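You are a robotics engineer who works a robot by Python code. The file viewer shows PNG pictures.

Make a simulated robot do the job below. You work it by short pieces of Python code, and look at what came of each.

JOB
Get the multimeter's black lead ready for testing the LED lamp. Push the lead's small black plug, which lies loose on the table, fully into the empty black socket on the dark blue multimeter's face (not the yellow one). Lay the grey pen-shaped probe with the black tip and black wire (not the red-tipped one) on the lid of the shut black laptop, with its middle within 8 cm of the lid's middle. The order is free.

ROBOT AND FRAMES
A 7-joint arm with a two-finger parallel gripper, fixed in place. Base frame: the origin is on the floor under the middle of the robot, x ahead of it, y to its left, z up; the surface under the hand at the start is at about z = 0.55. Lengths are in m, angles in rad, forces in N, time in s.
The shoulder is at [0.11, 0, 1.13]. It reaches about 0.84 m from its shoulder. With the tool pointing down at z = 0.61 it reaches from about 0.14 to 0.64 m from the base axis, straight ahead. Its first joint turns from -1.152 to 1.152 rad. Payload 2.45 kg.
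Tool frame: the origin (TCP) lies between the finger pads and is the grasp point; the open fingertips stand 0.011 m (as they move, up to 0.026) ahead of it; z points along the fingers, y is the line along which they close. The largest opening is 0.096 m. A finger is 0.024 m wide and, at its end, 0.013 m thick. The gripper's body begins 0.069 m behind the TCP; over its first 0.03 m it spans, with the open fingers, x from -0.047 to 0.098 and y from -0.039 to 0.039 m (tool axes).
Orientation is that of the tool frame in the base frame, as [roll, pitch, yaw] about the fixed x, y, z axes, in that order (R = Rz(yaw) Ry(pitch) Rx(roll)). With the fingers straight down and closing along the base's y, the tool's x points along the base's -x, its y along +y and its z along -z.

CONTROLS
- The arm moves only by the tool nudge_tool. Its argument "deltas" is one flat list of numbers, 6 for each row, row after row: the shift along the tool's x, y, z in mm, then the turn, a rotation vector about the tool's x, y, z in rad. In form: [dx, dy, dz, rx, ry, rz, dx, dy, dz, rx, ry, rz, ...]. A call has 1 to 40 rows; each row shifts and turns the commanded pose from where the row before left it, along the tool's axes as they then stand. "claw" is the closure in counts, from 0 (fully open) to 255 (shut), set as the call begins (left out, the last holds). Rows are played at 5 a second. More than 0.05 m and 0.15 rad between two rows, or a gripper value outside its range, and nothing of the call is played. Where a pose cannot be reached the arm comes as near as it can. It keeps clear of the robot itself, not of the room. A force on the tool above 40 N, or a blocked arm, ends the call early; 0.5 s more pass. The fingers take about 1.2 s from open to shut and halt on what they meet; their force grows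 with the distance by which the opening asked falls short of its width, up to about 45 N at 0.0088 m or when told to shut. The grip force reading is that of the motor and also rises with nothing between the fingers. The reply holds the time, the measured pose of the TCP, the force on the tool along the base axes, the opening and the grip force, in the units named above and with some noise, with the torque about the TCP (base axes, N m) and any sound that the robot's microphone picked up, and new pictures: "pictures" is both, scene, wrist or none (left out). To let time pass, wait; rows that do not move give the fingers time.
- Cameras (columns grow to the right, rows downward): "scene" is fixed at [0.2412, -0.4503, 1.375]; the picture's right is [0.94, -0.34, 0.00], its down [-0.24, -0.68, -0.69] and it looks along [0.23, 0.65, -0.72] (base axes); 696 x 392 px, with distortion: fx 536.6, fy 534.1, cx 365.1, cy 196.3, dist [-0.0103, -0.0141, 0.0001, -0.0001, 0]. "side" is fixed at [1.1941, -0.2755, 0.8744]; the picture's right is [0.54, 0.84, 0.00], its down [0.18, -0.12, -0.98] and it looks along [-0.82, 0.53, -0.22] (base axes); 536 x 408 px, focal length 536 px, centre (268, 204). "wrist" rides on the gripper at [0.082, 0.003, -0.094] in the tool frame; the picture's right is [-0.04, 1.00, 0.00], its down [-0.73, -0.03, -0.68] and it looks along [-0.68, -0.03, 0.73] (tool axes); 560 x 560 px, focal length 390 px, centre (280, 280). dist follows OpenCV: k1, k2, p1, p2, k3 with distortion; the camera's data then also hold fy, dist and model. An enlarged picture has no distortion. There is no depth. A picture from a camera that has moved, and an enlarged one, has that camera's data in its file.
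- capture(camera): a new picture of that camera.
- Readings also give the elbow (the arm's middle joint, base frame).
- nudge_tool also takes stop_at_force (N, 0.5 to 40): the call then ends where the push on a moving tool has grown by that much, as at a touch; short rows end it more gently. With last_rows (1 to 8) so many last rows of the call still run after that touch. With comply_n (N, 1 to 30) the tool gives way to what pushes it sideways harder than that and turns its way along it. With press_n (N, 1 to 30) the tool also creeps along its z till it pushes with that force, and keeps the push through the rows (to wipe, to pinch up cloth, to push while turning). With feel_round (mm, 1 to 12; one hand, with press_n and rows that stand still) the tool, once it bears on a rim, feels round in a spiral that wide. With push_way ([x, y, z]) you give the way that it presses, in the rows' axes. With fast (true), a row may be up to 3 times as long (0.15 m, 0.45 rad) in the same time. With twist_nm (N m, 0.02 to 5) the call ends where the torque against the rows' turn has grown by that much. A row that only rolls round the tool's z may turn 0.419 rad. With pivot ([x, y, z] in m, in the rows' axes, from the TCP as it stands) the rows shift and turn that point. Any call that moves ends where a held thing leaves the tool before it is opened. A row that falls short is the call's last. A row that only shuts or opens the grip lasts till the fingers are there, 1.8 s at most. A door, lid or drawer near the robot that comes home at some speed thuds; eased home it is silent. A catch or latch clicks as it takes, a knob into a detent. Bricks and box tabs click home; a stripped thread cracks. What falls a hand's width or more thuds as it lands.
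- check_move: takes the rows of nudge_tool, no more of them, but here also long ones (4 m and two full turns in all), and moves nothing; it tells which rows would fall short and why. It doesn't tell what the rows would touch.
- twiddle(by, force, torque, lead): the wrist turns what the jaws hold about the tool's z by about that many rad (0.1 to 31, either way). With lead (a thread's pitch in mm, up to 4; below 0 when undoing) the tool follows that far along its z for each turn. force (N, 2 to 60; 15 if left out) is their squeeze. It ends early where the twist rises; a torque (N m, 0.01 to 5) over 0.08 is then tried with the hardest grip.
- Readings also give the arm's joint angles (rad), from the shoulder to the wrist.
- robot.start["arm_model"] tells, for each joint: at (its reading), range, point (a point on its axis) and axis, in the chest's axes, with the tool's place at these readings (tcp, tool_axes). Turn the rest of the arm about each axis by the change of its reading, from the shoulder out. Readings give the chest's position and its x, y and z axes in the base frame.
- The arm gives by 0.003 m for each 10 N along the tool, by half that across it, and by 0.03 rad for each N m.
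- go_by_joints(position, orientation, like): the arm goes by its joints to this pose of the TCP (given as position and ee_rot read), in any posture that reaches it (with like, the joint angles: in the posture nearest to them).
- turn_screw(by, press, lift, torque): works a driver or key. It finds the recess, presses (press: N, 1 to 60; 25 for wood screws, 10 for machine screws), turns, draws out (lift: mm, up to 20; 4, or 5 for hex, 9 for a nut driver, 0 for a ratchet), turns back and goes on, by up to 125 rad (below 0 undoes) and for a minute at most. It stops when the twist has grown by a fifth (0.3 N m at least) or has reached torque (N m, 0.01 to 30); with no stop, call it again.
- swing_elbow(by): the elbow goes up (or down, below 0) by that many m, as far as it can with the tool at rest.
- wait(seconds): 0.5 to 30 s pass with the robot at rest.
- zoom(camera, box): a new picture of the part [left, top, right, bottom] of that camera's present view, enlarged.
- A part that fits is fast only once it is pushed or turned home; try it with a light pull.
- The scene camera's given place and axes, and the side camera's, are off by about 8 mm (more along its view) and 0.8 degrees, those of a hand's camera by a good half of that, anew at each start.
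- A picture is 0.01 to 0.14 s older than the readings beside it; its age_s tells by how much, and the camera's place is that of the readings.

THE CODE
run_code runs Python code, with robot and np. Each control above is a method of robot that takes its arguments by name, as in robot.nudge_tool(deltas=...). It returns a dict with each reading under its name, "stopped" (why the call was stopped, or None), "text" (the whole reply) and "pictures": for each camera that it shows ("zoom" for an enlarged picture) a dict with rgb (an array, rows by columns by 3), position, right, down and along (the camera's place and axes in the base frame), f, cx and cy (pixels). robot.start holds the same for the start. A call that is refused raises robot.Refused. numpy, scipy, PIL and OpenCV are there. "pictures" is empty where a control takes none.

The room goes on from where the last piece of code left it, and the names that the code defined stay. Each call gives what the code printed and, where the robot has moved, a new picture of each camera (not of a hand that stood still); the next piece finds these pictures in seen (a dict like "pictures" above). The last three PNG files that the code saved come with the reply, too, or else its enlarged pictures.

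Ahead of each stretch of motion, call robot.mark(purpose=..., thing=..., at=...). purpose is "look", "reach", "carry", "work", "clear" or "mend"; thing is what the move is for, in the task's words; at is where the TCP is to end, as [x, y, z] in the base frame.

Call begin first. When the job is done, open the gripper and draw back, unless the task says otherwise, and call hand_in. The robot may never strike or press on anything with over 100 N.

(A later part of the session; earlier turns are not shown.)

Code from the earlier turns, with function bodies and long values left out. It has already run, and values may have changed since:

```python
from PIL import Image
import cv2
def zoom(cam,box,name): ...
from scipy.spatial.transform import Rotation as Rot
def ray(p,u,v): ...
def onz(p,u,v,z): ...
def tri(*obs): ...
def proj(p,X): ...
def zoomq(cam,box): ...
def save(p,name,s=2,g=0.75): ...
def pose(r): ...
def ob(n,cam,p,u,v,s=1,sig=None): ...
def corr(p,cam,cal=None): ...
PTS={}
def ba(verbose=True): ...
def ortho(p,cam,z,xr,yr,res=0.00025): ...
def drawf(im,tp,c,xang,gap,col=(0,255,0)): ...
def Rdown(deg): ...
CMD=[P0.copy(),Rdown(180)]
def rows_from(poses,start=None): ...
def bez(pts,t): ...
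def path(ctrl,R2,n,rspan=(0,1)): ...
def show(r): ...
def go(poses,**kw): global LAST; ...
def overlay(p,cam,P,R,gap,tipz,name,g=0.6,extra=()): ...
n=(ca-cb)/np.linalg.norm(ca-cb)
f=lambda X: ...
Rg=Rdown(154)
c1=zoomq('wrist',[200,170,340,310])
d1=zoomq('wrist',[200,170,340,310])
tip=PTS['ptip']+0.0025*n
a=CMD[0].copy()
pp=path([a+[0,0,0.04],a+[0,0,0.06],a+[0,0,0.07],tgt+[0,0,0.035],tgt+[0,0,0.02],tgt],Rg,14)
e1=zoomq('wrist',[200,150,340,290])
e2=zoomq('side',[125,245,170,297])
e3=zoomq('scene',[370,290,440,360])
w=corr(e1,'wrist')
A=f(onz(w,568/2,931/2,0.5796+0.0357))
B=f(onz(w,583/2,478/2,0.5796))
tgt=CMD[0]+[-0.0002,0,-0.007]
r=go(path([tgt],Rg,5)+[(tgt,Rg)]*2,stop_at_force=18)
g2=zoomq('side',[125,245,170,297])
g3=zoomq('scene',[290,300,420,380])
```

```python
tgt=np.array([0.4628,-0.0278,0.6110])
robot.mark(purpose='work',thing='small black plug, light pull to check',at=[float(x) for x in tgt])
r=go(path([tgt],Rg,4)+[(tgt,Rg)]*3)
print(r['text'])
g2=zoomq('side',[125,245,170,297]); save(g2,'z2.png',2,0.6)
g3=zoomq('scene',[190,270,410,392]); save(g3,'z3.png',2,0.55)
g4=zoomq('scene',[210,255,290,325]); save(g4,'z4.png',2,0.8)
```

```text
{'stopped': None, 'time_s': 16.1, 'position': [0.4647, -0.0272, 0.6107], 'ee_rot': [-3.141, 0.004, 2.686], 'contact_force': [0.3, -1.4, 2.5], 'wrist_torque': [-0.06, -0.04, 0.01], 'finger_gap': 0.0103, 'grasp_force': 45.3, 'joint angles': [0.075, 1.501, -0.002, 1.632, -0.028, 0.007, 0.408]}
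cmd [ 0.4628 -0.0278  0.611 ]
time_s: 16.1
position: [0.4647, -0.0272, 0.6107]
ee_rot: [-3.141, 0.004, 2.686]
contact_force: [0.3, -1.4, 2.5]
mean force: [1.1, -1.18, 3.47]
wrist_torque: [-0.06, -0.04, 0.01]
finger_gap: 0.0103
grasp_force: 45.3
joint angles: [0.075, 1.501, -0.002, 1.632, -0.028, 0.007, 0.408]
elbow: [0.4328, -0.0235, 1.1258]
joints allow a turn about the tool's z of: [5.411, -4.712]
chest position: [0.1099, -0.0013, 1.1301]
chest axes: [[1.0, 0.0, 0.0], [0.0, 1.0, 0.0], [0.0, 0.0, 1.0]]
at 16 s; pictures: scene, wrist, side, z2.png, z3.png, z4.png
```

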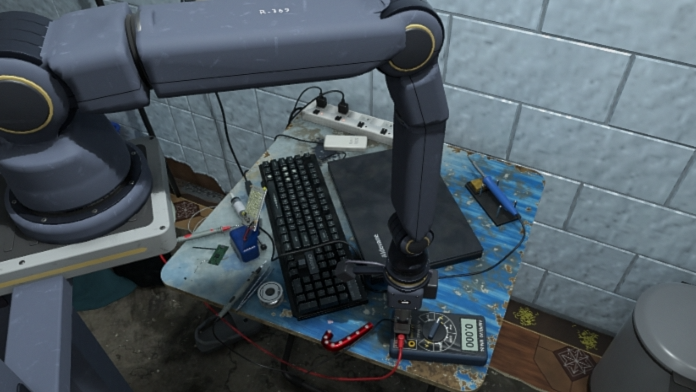

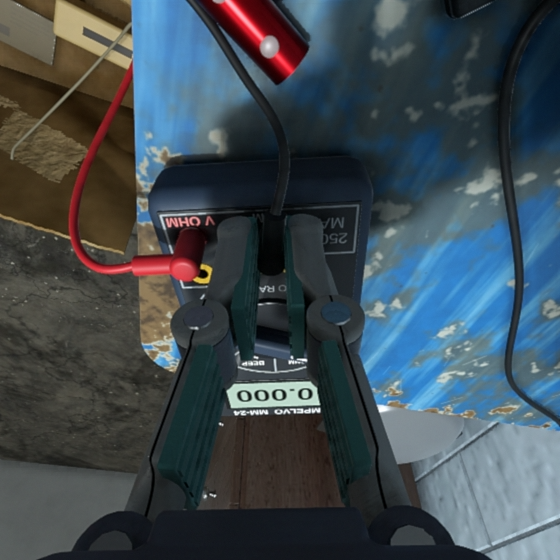

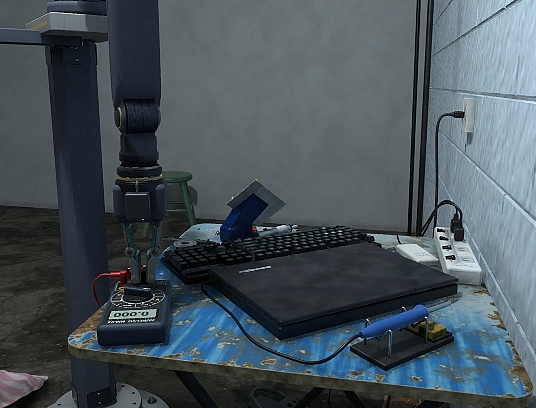

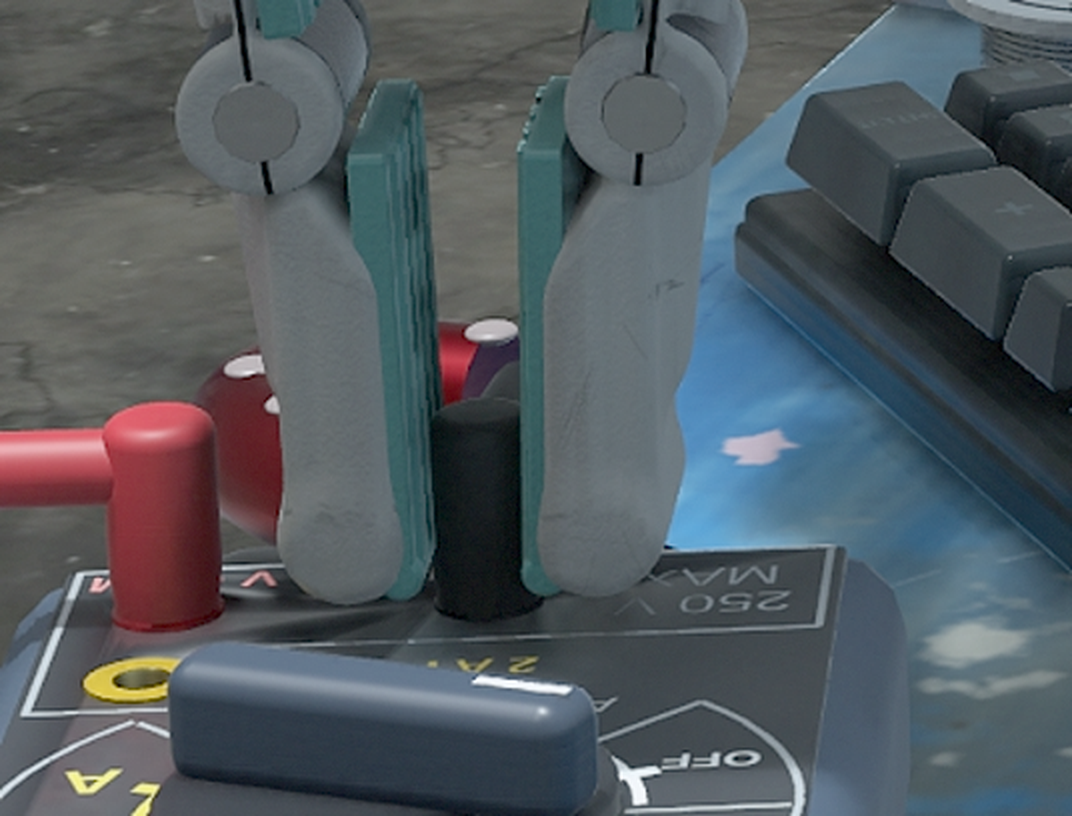

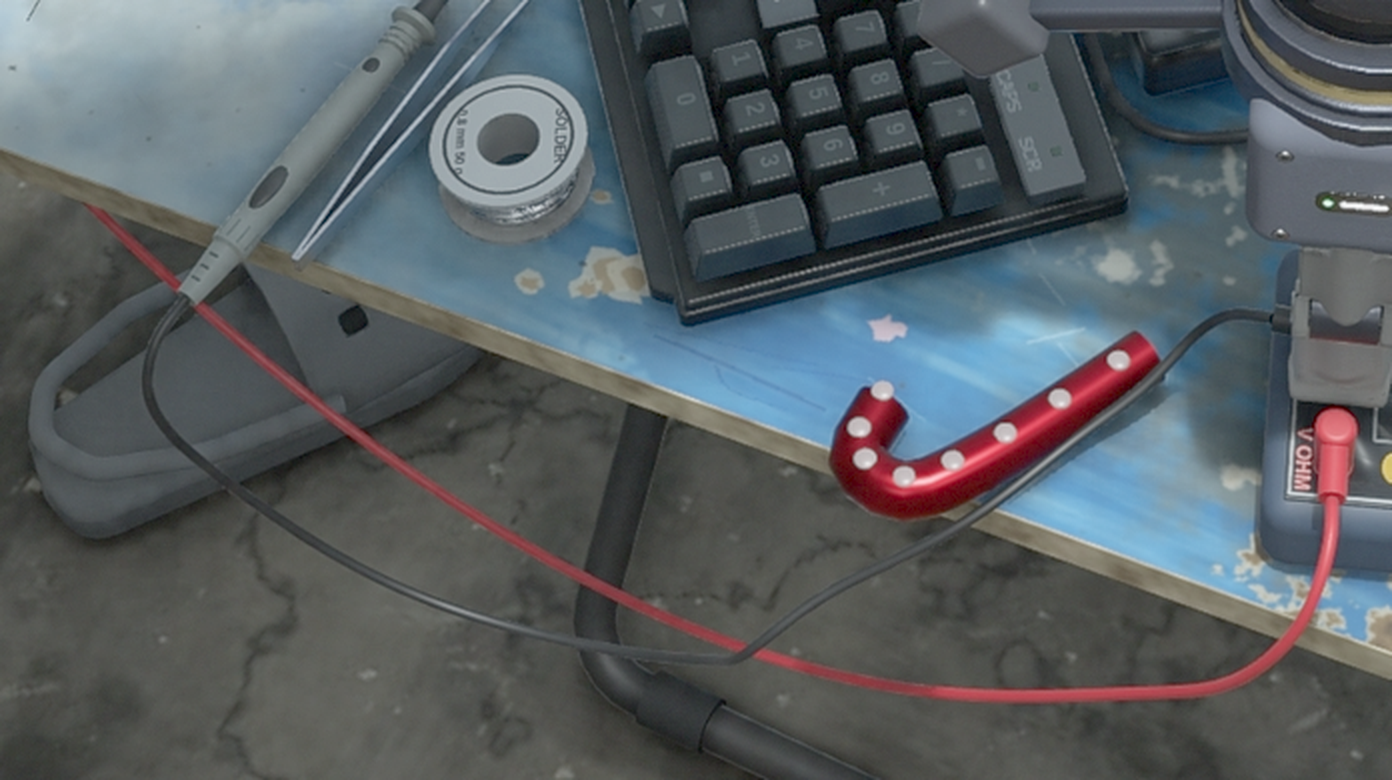

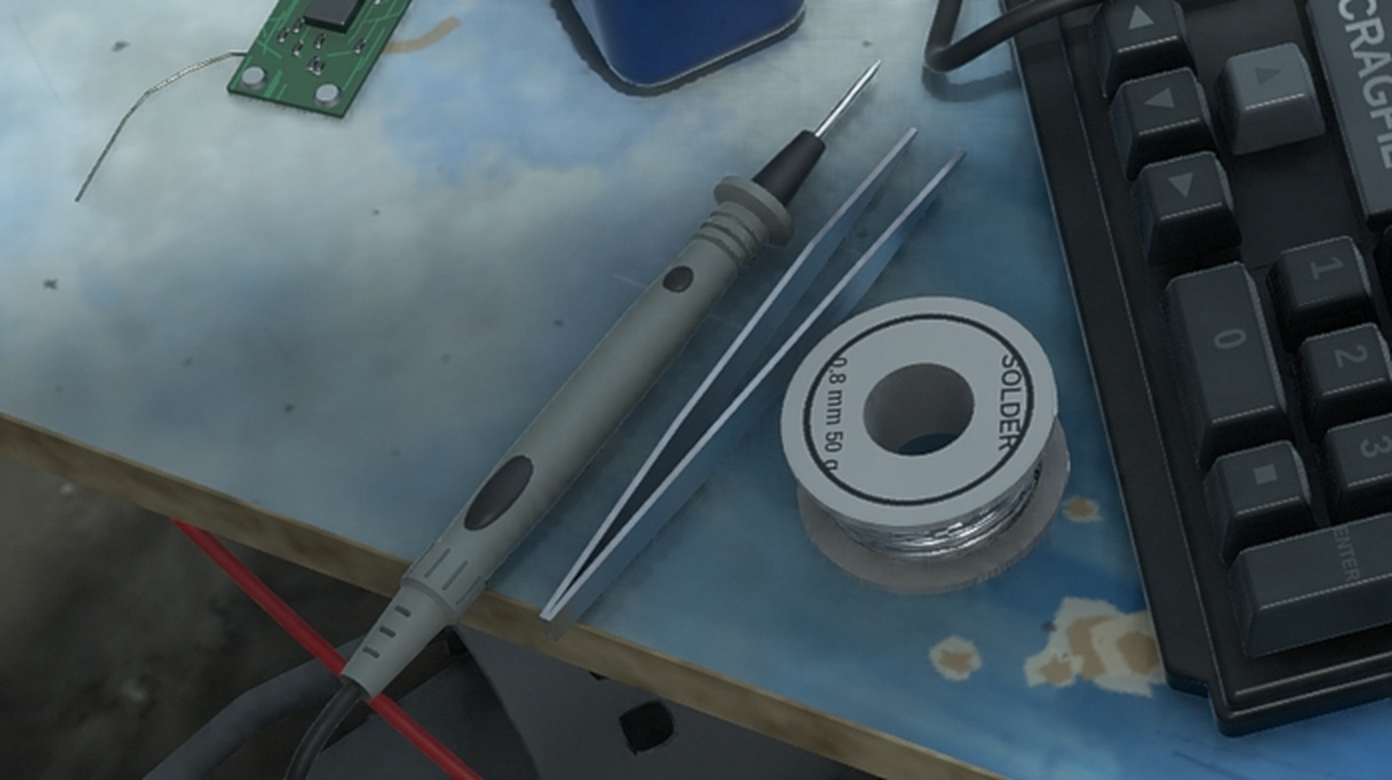

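```python
tgt=CMD[0]+[0.0002,0,0.002]
r=go(path([tgt],Rg,2)+[(tgt,Rg)]*3)
print(r['text'])
g2=zoomq('side',[125,245,170,297]); save(g2,'z2.png',2,0.6)
im,tp=ortho(g4,'scene',0.556,(0.15,0.31),(0.08,0.23),0.00015)
Image.fromarray(im).save('z3.png')
g5=zoomq('side',[155,225,220,270]); save(g5,'z4.png',3,0.7)
```

```text
{'stopped': None, 'time_s': 17.2, 'position': [0.4629, -0.0274, 0.612], 'ee_rot': [-3.14, 0.0, 2.684], 'contact_force': [-1.0, 0.2, -1.8], 'wrist_torque': [0.0, -0.03, 0.02], 'finger_gap': 0.0103, 'grasp_force': 44.8, 'joint angles': [0.077, 1.499, -0.002, 1.634, -0.028, 0.009, 0.408]}
cmd [ 0.463  -0.0278  0.613 ]
time_s: 17.2
position: [0.4629, -0.0274, 0.612]
ee_rot: [-3.14, 0.0, 2.684]
contact_force: [-1.0, 0.2, -1.8]
mean force: [0.33, -0.49, -2.44]
wrist_torque: [0.0, -0.03, 0.02]
finger_gap: 0.0103
grasp_force: 44.8
joint angles: [0.077, 1.499, -0.002, 1.634, -0.028, 0.009, 0.408]
elbow: [0.4328, -0.0235, 1.1258]
joints allow a turn about the tool's z of: [5.411, -4.712]
chest position: [0.1099, -0.0013, 1.1301]
chest axes: [[1.0, 0.0, 0.0], [0.0, 1.0, 0.0], [0.0, 0.0, 1.0]]
at 17 s; pictures: scene, wrist, side, z2.png, z3.png, z4.png
```

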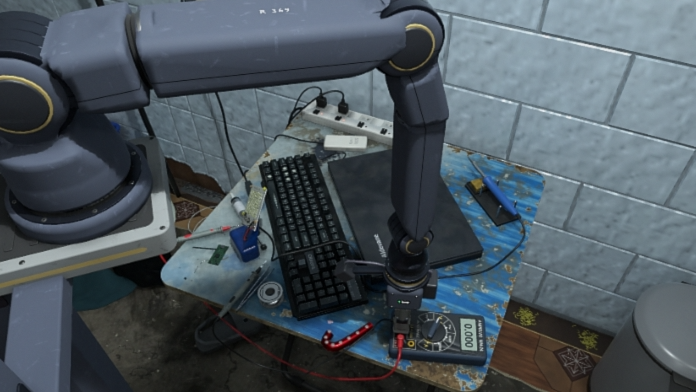

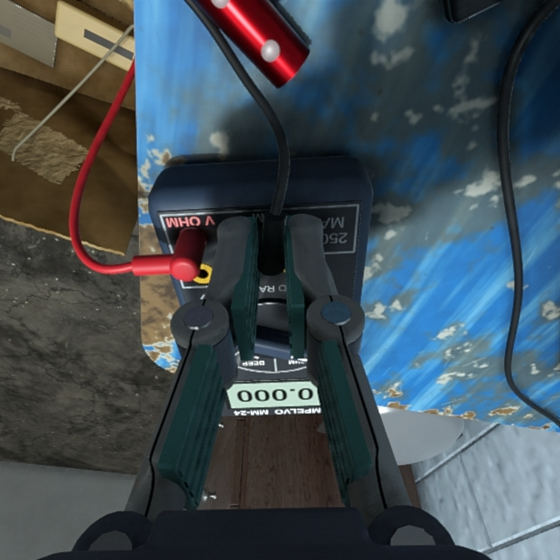

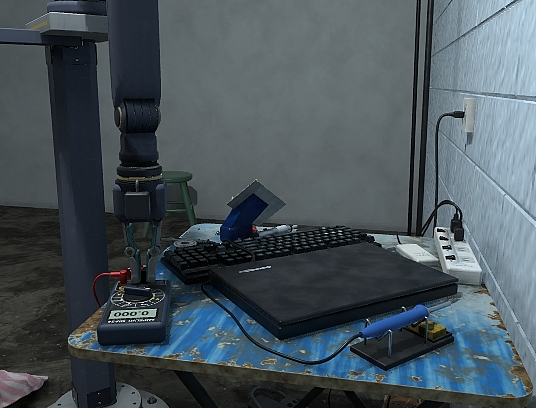

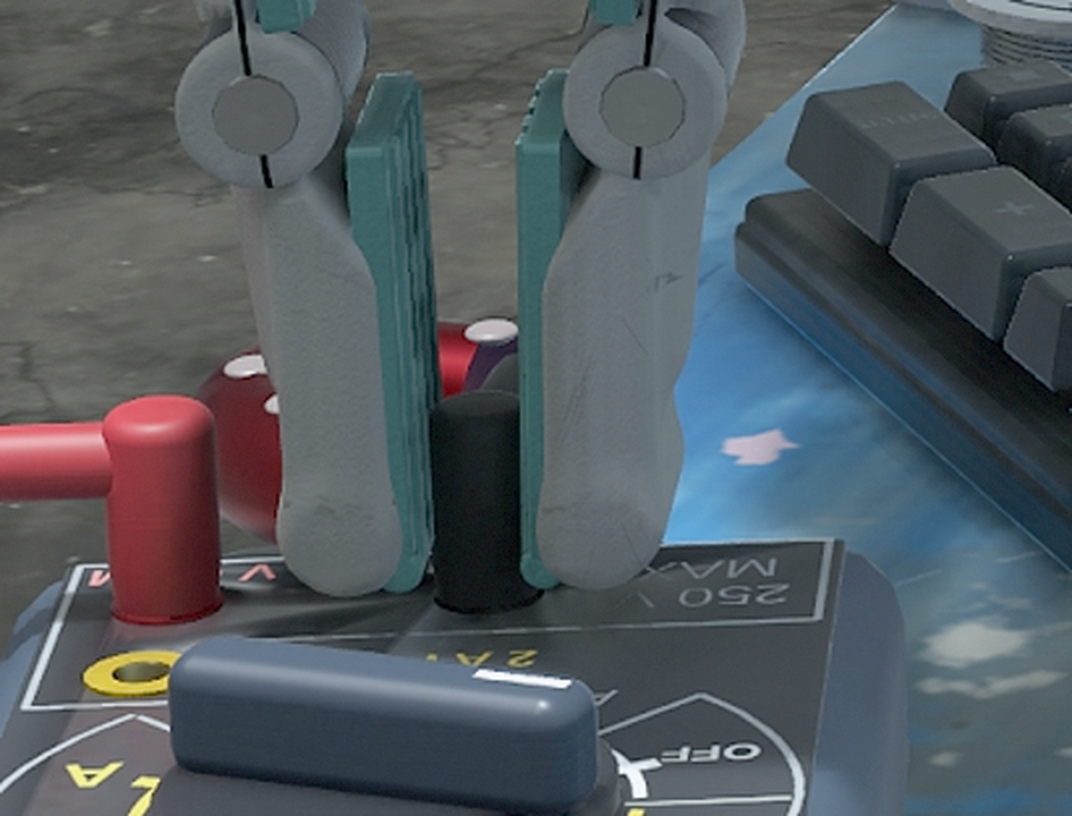

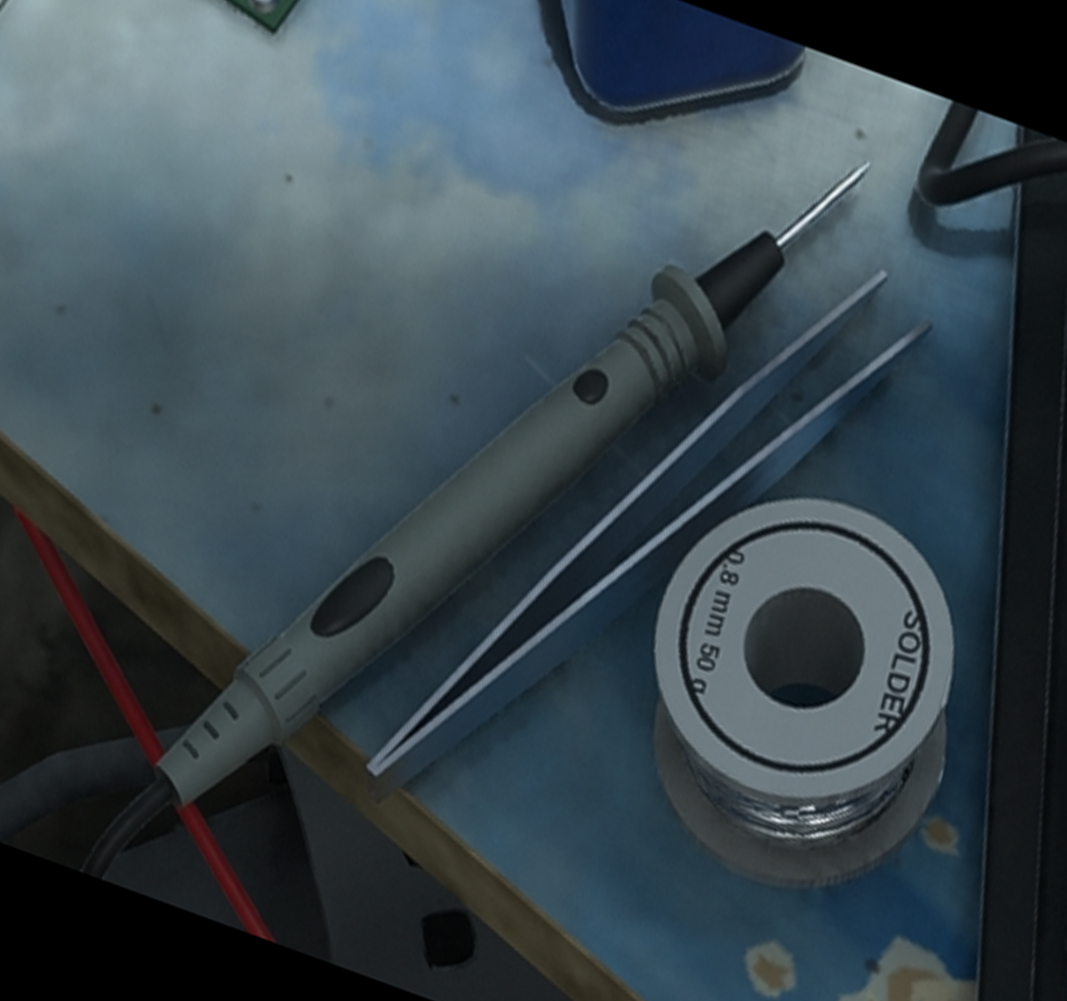

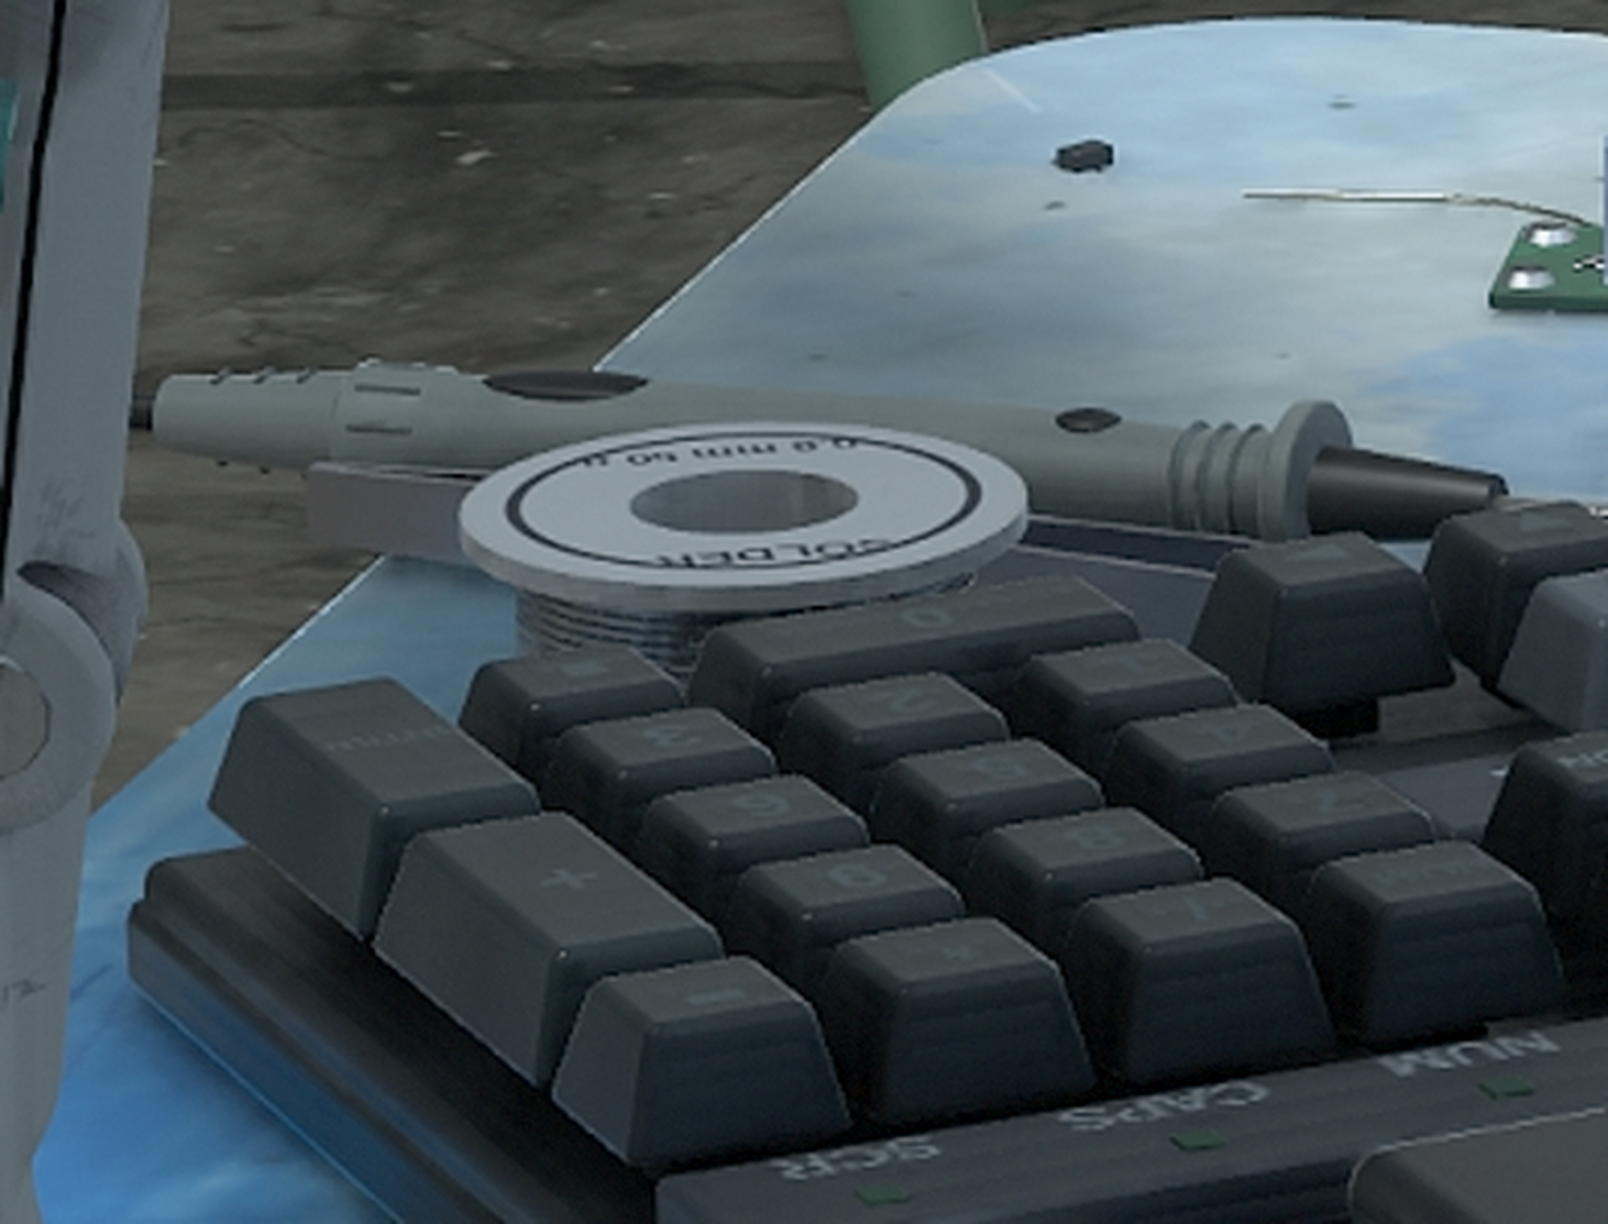

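```python
sc=corr(g4,'scene');sd_=corr(g5,'side')
T=lambda a,b: tri((sc,a[0]/2,a[1]/2),(sd_,b[0]/3,b[1]/3))
print('rear',T((357,686),(158,412)))
print('collar',T((430,597),(335,415)))
print('oval',T((498,492),(567,385)))
print('btn',T((678,279),(1087,419)))
print('cone end',T((815,138),(1500,497)))
print('tw top',T((547,620),(311,466)),'tw bottom',T((552,641),(312,545)))
print('spool',T((918,409),(744,502)))
print('pcb',T((328,95),(1527,275)),T((254,77),(1549,232)))
S=corr(robot.start['pictures']['scene'],'scene');D=corr(robot.start['pictures']['side'],'side')
print('plate',tri((S,170,240),(D,47,17)),tri((S,156,137),(D,136,17)))
print('lamp top',tri((S,265,189),(D,256,180)))
for z in(0.5,0.6,0.7,0.8): print(onz(S,70,340,z))
for yaw in (221.5,):
  for pitch in (0,10,20):
    Rp=Rdown(yaw)@Rot.from_rotvec([0,np.radians(pitch),0]).as_matrix()
    g=np.array([0.186,0.120,0.578])
    ps=[(CMD[0]+[0,0,0.08],Rg),(g+[0,0,0.08],Rp),(g,Rp)]
    print(yaw,pitch,Rp[:,2],robot.check_move(deltas=rows_from(ps))['text'])
```

```text
rear (array([0.1754, 0.1117, 0.556 ]), [0.0004, 0.0004])
collar (array([0.1891, 0.1223, 0.5578]), [0.0008, 0.0008])
oval (array([0.203 , 0.1367, 0.5613]), [0.0001, 0.0001])
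btn (array([0.2386, 0.1673, 0.5625]), [0.0, 0.0])
cone end (array([0.2662, 0.1909, 0.559 ]), [0.0002, 0.0002])
tw top (array([0.206 , 0.1124, 0.5585]), [0.0002, 0.0002]) tw bottom (array([0.2057, 0.1126, 0.5518]), [0.0001, 0.0001])
spool (array([0.27  , 0.1228, 0.5702]), [0.0, 0.0])
pcb (array([0.1893, 0.2332, 0.5534]), [0.0001, 0.0001]) (array([0.1779, 0.2413, 0.5535]), [0.0, 0.0])
plate (array([ 0.1828, -0.0819,  0.9823]), [0.0006, 0.0006]) (array([0.1849, 0.0727, 0.9914]), [0.0017, 0.0017])
lamp top (array([0.3081, 0.2606, 0.6881]), [0.0, 0.0])
[-0.0938  0.1943  0.5   ]
[-0.0546  0.1205  0.6   ]
[-0.0154  0.0467  0.7   ]
[ 0.0238 -0.0271  0.8   ]
221.5 0 [ 0.  0. -1.] every row is in reach
221.5 10 [-0.1301 -0.1151 -0.9848] every row is in reach
221.5 20 [-0.2562 -0.2266 -0.9397] every row is in reach
at 17 s; pictures: scene, wrist, side
```

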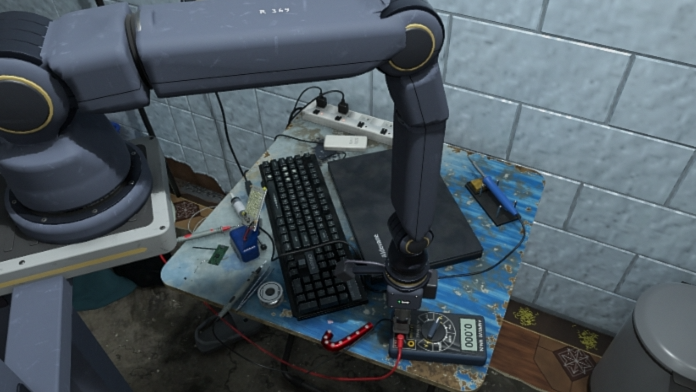

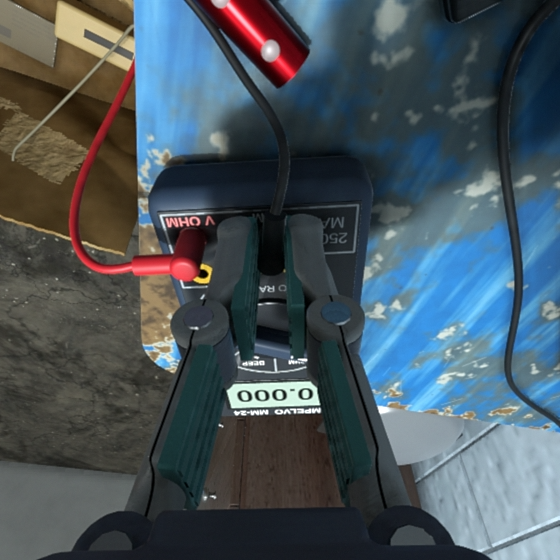

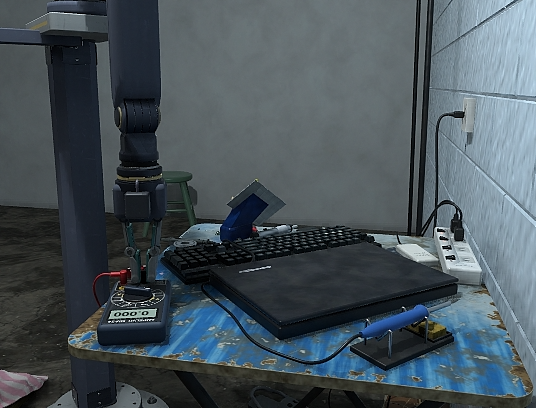

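```python
rear=np.array([0.1754,0.1117,0.556]);cone=np.array([0.2662,0.1909,0.559])
ax=(cone-rear);ax[2]=0;ax/=np.linalg.norm(ax);ang=np.degrees(np.arctan2(ax[1],ax[0]));print(ang)
lat=np.array([ax[1],-ax[0],0])
fp=lambda X:np.round([(X-rear)@ax*1000,(X-rear)@lat*1000,X[2]*1000],1)
print(fp(np.array([0.206,0.1124,0.5585])))
Rp=Rdown(ang+180)
pre=rear+0.010*ax+np.array([0.002,0.0005,0]);pre[2]=0.615
robot.mark(purpose='clear',thing='small black plug',at=[0.463,-0.028,0.65])
t0=CMD[0]+[0,0,-0.0013]
r=go([(t0,Rg)]*2,claw=206)
print(r['text'])
if r['finger_gap']>0.015:
    a=CMD[0].copy()
    pp=path([a+[0,0,0.05],a+[0,0,0.08],a+[0,0,0.10],np.array([0.31,0.08,0.70]),pre+[0.0,0,0.07],pre],Rp,22,(0.12,0.92))
    for p_,_ in pp[:8]: print(p_-a)
    ck=robot.check_move(deltas=rows_from(pp))['text'];print(ck)
    if 'every row' in ck:
        robot.mark(purpose='reach',thing='grey probe with the black tip',at=[float(pre[0]),float(pre[1]),0.579])
        r=go(pp)
        h1=zoomq('wrist',[170,120,370,320]); save(h1,'z1.png',2,0.7)
        h2=zoomq('side',[150,215,215,265]); save(h2,'z2.png',3,0.7)
        h3=zoomq('scene',[190,260,270,330]); save(h3,'z3.png',2,0.7)
```

```text
41.096456500900224
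[ 23.5  19.6 558.5]
{'stopped': None, 'time_s': 18.0, 'position': [0.4652, -0.0279, 0.6119], 'ee_rot': [-3.14, 0.0, 2.684], 'contact_force': [0.5, 0.0, 0.8], 'wrist_torque': [0.01, 0.03, 0.04], 'finger_gap': 0.0178, 'grasp_force': 0.1, 'joint angles': [0.073, 1.499, 0.0, 1.628, -0.026, 0.014, 0.408]}
cmd [ 0.463  -0.0278  0.6117]
time_s: 18.0
position: [0.4652, -0.0279, 0.6119]
ee_rot: [-3.14, 0.0, 2.684]
contact_force: [0.5, 0.0, 0.8]
wrist_torque: [0.01, 0.03, 0.04]
finger_gap: 0.0178
grasp_force: 0.1
joint angles: [0.073, 1.499, 0.0, 1.628, -0.026, 0.014, 0.408]
elbow: [0.4332, -0.0243, 1.1242]
joints allow a turn about the tool's z of: [5.411, -4.712]
chest position: [0.1099, -0.0013, 1.1301]
chest axes: [[1.0, 0.0, 0.0], [0.0, 1.0, 0.0], [0.0, 0.0, 1.0]]
[-0.      0.      0.0021]
[-0.      0.      0.0082]
[-0.      0.      0.0182]
[-0.0004  0.0003  0.032 ]
[-0.0028  0.0019  0.049 ]
[-0.0122  0.008   0.0656]
[-0.0295  0.019   0.0758]
[-0.0506  0.032   0.0807]
every row is in reach
{'stopped': None, 'time_s': 22.9, 'position': [0.1846, 0.1187, 0.6142], 'ee_rot': [-3.139, 0.003, -2.428], 'contact_force': [0.0, 0.0, 0.2], 'wrist_torque': [-0.04, 0.0, -0.04], 'finger_gap': 0.0178, 'grasp_force': 0.0, 'joint angles': [-0.883, 1.672, 0.061, 2.206, 0.094, -0.742, 0.094]}
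cmd [0.1849 0.1188 0.615 ]
at 23 s; pictures: scene, wrist, side, z1.png, z2.png, z3.png
```

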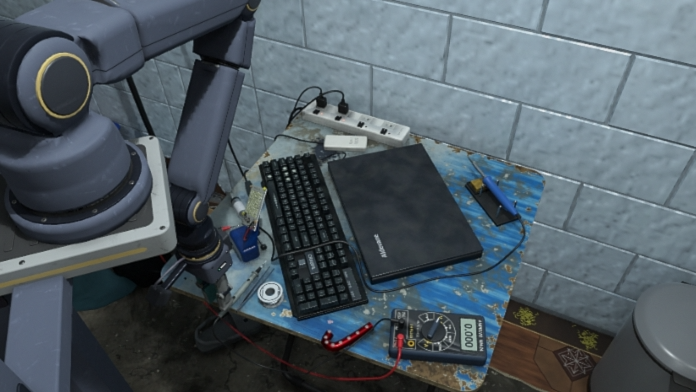

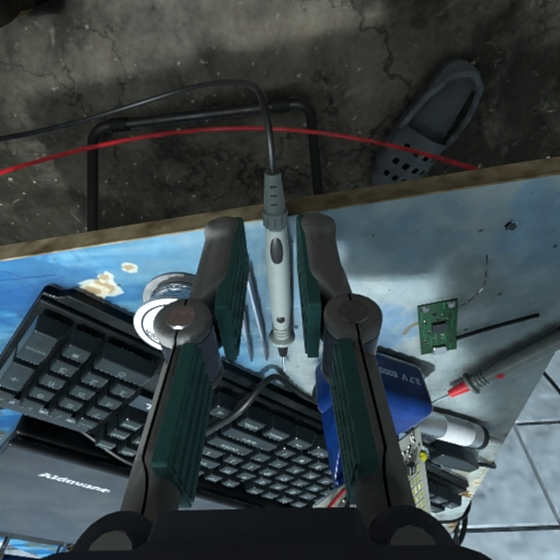

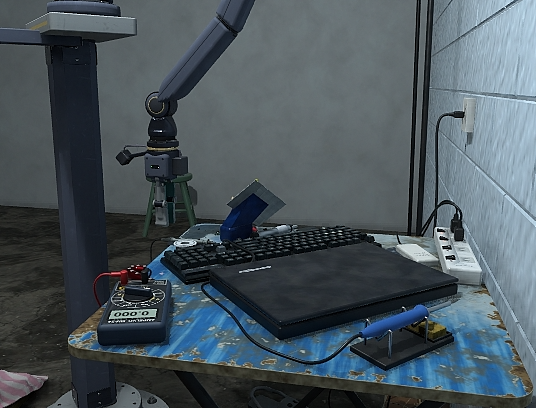

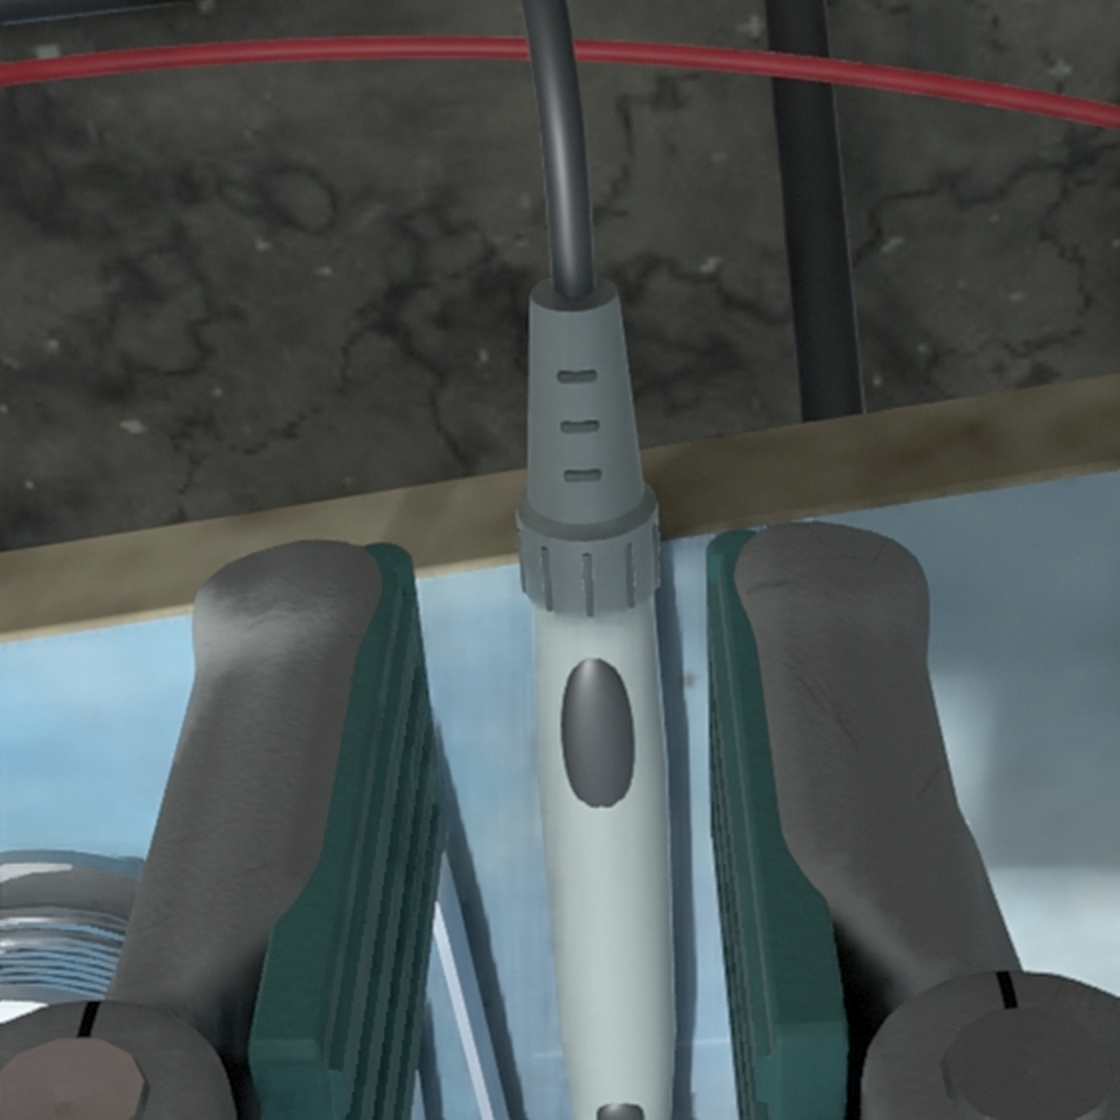

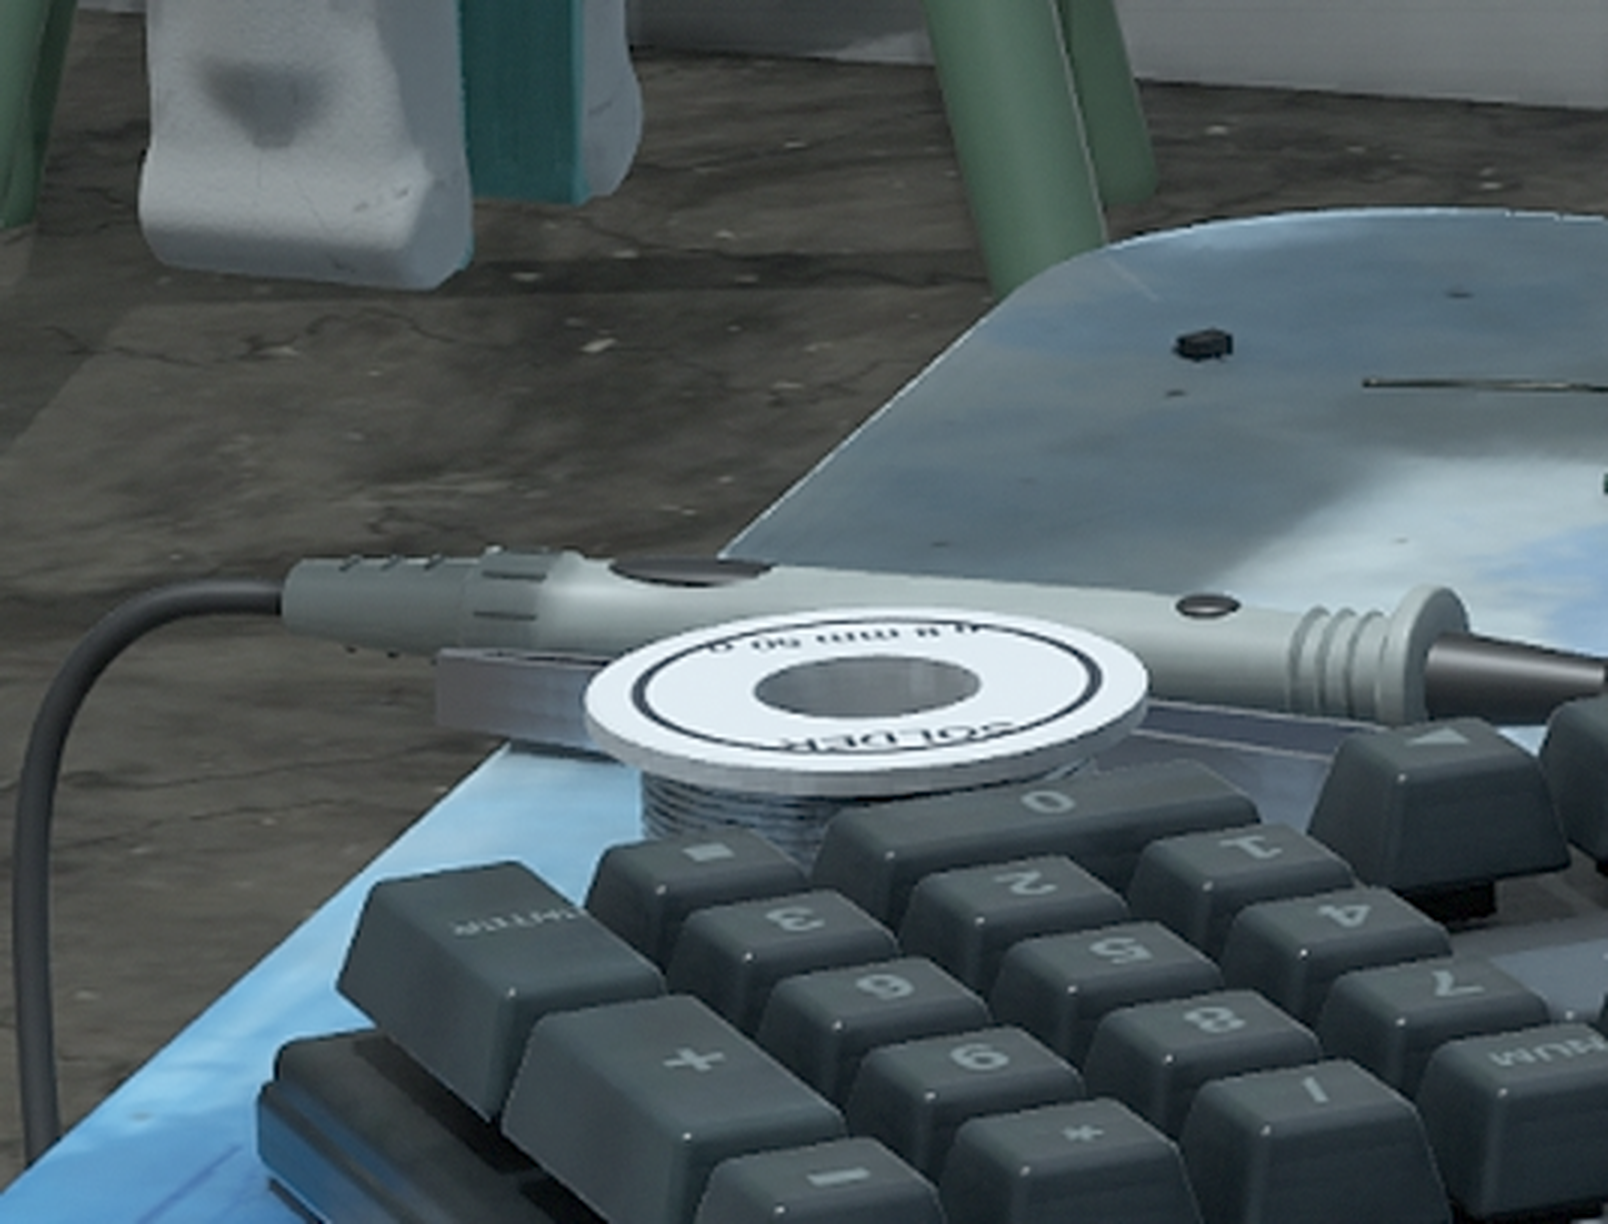

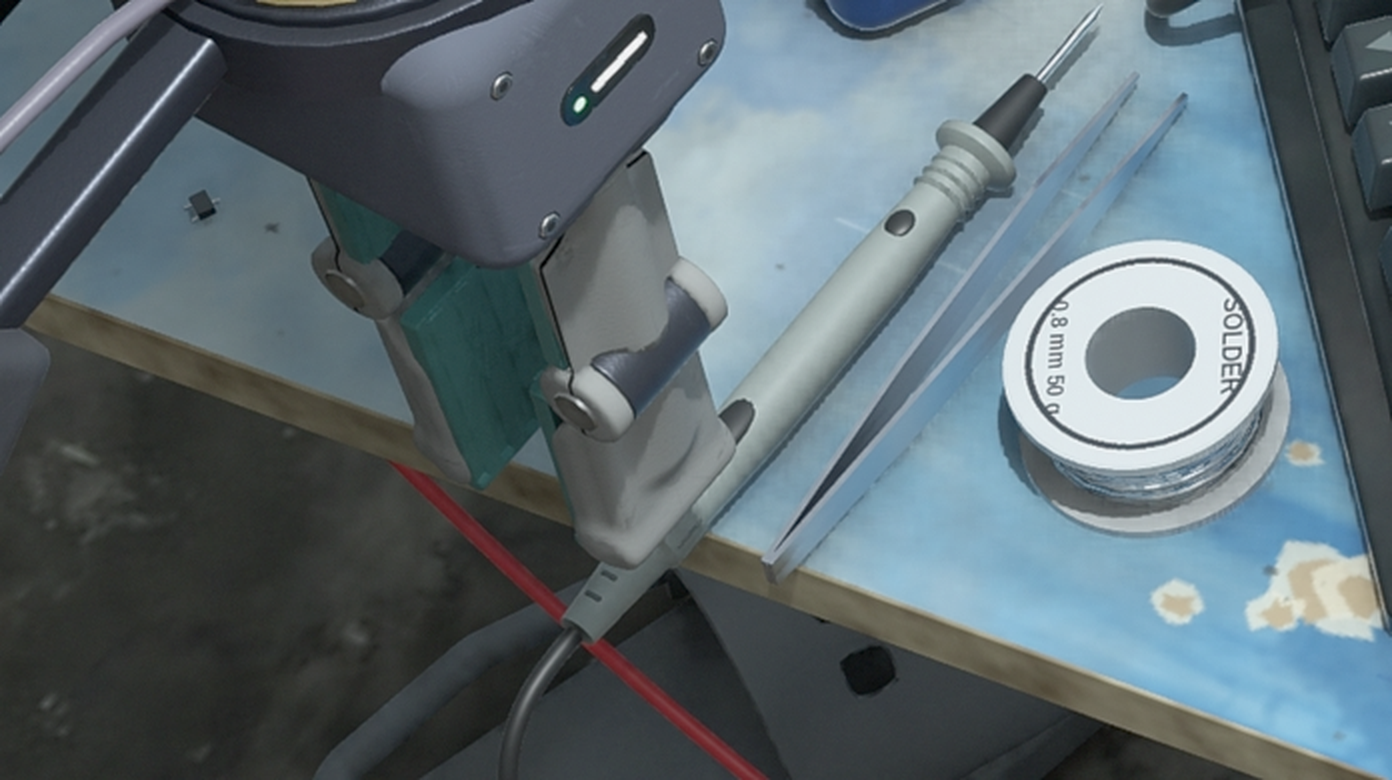

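```python
P3,R3=pose(LAST);W3=seen['wrist'];S3=seen['scene']
sc=corr(h3,'scene');sd_=corr(h2,'side')
def ov2(p,cam,P,R,gap,tipz,name,s=3,crop=None):
    q=corr(p,cam);im=(p['rgb']/255.)**0.7*255
    im=cv2.resize(im.astype(np.uint8),None,fx=s,fy=s,interpolation=cv2.INTER_CUBIC)
    prof=[(0,-.025),(0,-.002),(.002,0)]+[(.007+.0066*np.sin(a),-.0066+.0066*np.cos(a)) for a in np.linspace(0,np.pi/2,6)]+[(.0136,-.02)]
    for sg in(1,-1):
        L=[np.array([s*proj(q,P+R@np.array([i*.012,sg*(gap/2+u),tipz+v])) for u,v in prof]).round().astype(int) for i in(1,-1)]
        cv2.polylines(im,L,False,(255,255,0),1)
        for k in(1,3,8): cv2.line(im,tuple(map(int,L[0][k])),tuple(map(int,L[1][k])),(255,255,0),1)
    if crop: im=im[crop[1]:crop[3],crop[0]:crop[2]]
    Image.fromarray(im).save(name)
Pf=CMD[0]+np.array([-0.002,-0.0005,-0.0005]);print(fp(Pf))
ov2(h2,'side',Pf,Rp,.0178,.025,'z1.png',3,(0,0,900,800));ov2(h3,'scene',Pf,Rp,.0178,.025,'z2.png',4,(700,600,1700,1400))
# wrist: lateral offset against the fingers themselves
w=corr(h1,'wrist')
tl=lambda u,v,z: np.round(Rp.T@(onz(w,u/2,v/2,z)-CMD[0])*1000,1)
print('pads',tl(413,556,0.5905),tl(707,546,0.5905))
print('rear',tl(574,294,0.556),'collar',tl(587,510,0.5565),'oval',tl(598,733,0.5615))
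```

```text
[ 10.   -0.  614.5]
pads [ 11.8 -10.1  24.5] [11.5  8.2 24.5]
rear [11.4 -0.5 59. ] collar [-6.9 -0.6 58.5] oval [-25.4  -0.7  53.5]
at 23 s; pictures: z1.png, z2.png
```

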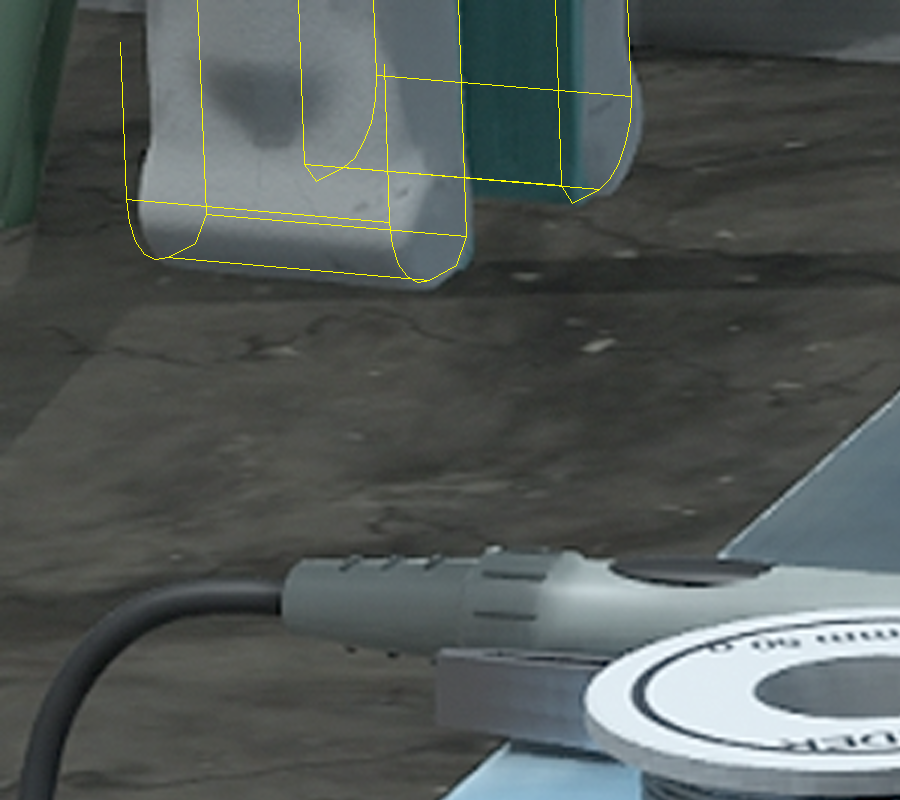

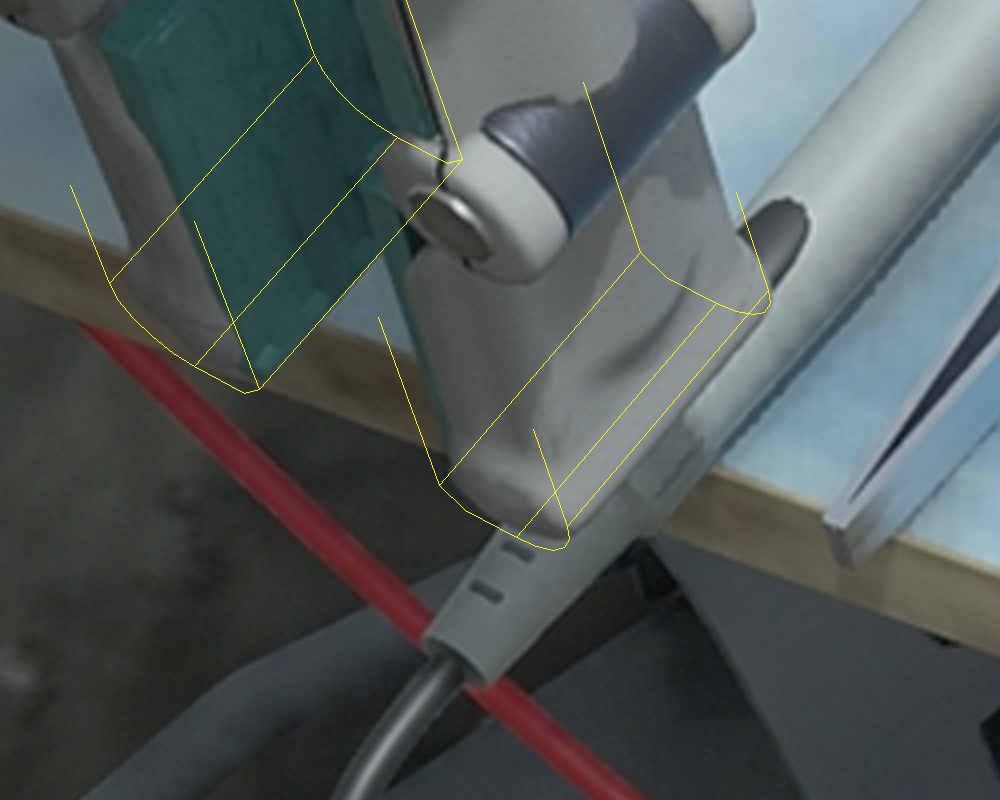

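```python
tgt=CMD[0]+[0,0,-0.0368]+0.0002*Rp[:,1]
r=go(path([tgt],Rp,8),stop_at_force=5)
if not r['stopped']:
    r=go([(CMD[0],CMD[1])]*2,claw=255)
print(r['text'])
i1=zoomq('wrist',[170,150,370,350]); save(i1,'z1.png',2,0.7)
i2=zoomq('side',[150,215,215,265]); save(i2,'z2.png',2,0.7)
i3=zoomq('scene',[190,260,270,330]); save(i3,'z3.png',2,0.7)
```

```text
{'stopped': None, 'time_s': 25.0, 'position': [0.1848, 0.1183, 0.5765], 'ee_rot': [-3.139, 0.003, -2.428], 'contact_force': [0.0, 0.6, -0.8], 'wrist_torque': [-0.01, -0.04, -0.03], 'finger_gap': 0.0178, 'grasp_force': 0.1, 'joint angles': [-0.883, 1.772, 0.059, 2.075, 0.091, -0.71, 0.089]}
cmd [0.1848 0.1189 0.5782]
{'stopped': None, 'time_s': 26.1, 'position': [0.1846, 0.1179, 0.5764], 'ee_rot': [-3.139, 0.003, -2.428], 'contact_force': [0.1, -0.3, 0.2], 'wrist_torque': [0.04, -0.04, 0.0], 'finger_gap': 0.0105, 'grasp_force': 44.6, 'joint angles': [-0.883, 1.772, 0.058, 2.075, 0.091, -0.71, 0.089]}
cmd [0.1848 0.1189 0.5782]
time_s: 26.1
position: [0.1846, 0.1179, 0.5764]
ee_rot: [-3.139, 0.003, -2.428]
contact_force: [0.1, -0.3, 0.2]
mean force: [-0.11, -0.1, 0.12]
wrist_torque: [0.04, -0.04, 0.0]
finger_gap: 0.0105
grasp_force: 44.6
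joint angles: [-0.883, 1.772, 0.058, 2.075, 0.091, -0.71, 0.089]
elbow: [0.3084, 0.2405, 1.0347]
joints allow a turn about the tool's z of: [4.363, -3.491]
chest position: [0.1099, -0.0013, 1.1301]
chest axes: [[1.0, 0.0, 0.0], [0.0, 1.0, 0.0], [0.0, 0.0, 1.0]]
at 26 s; pictures: scene, wrist, side, z1.png, z2.png, z3.png
```

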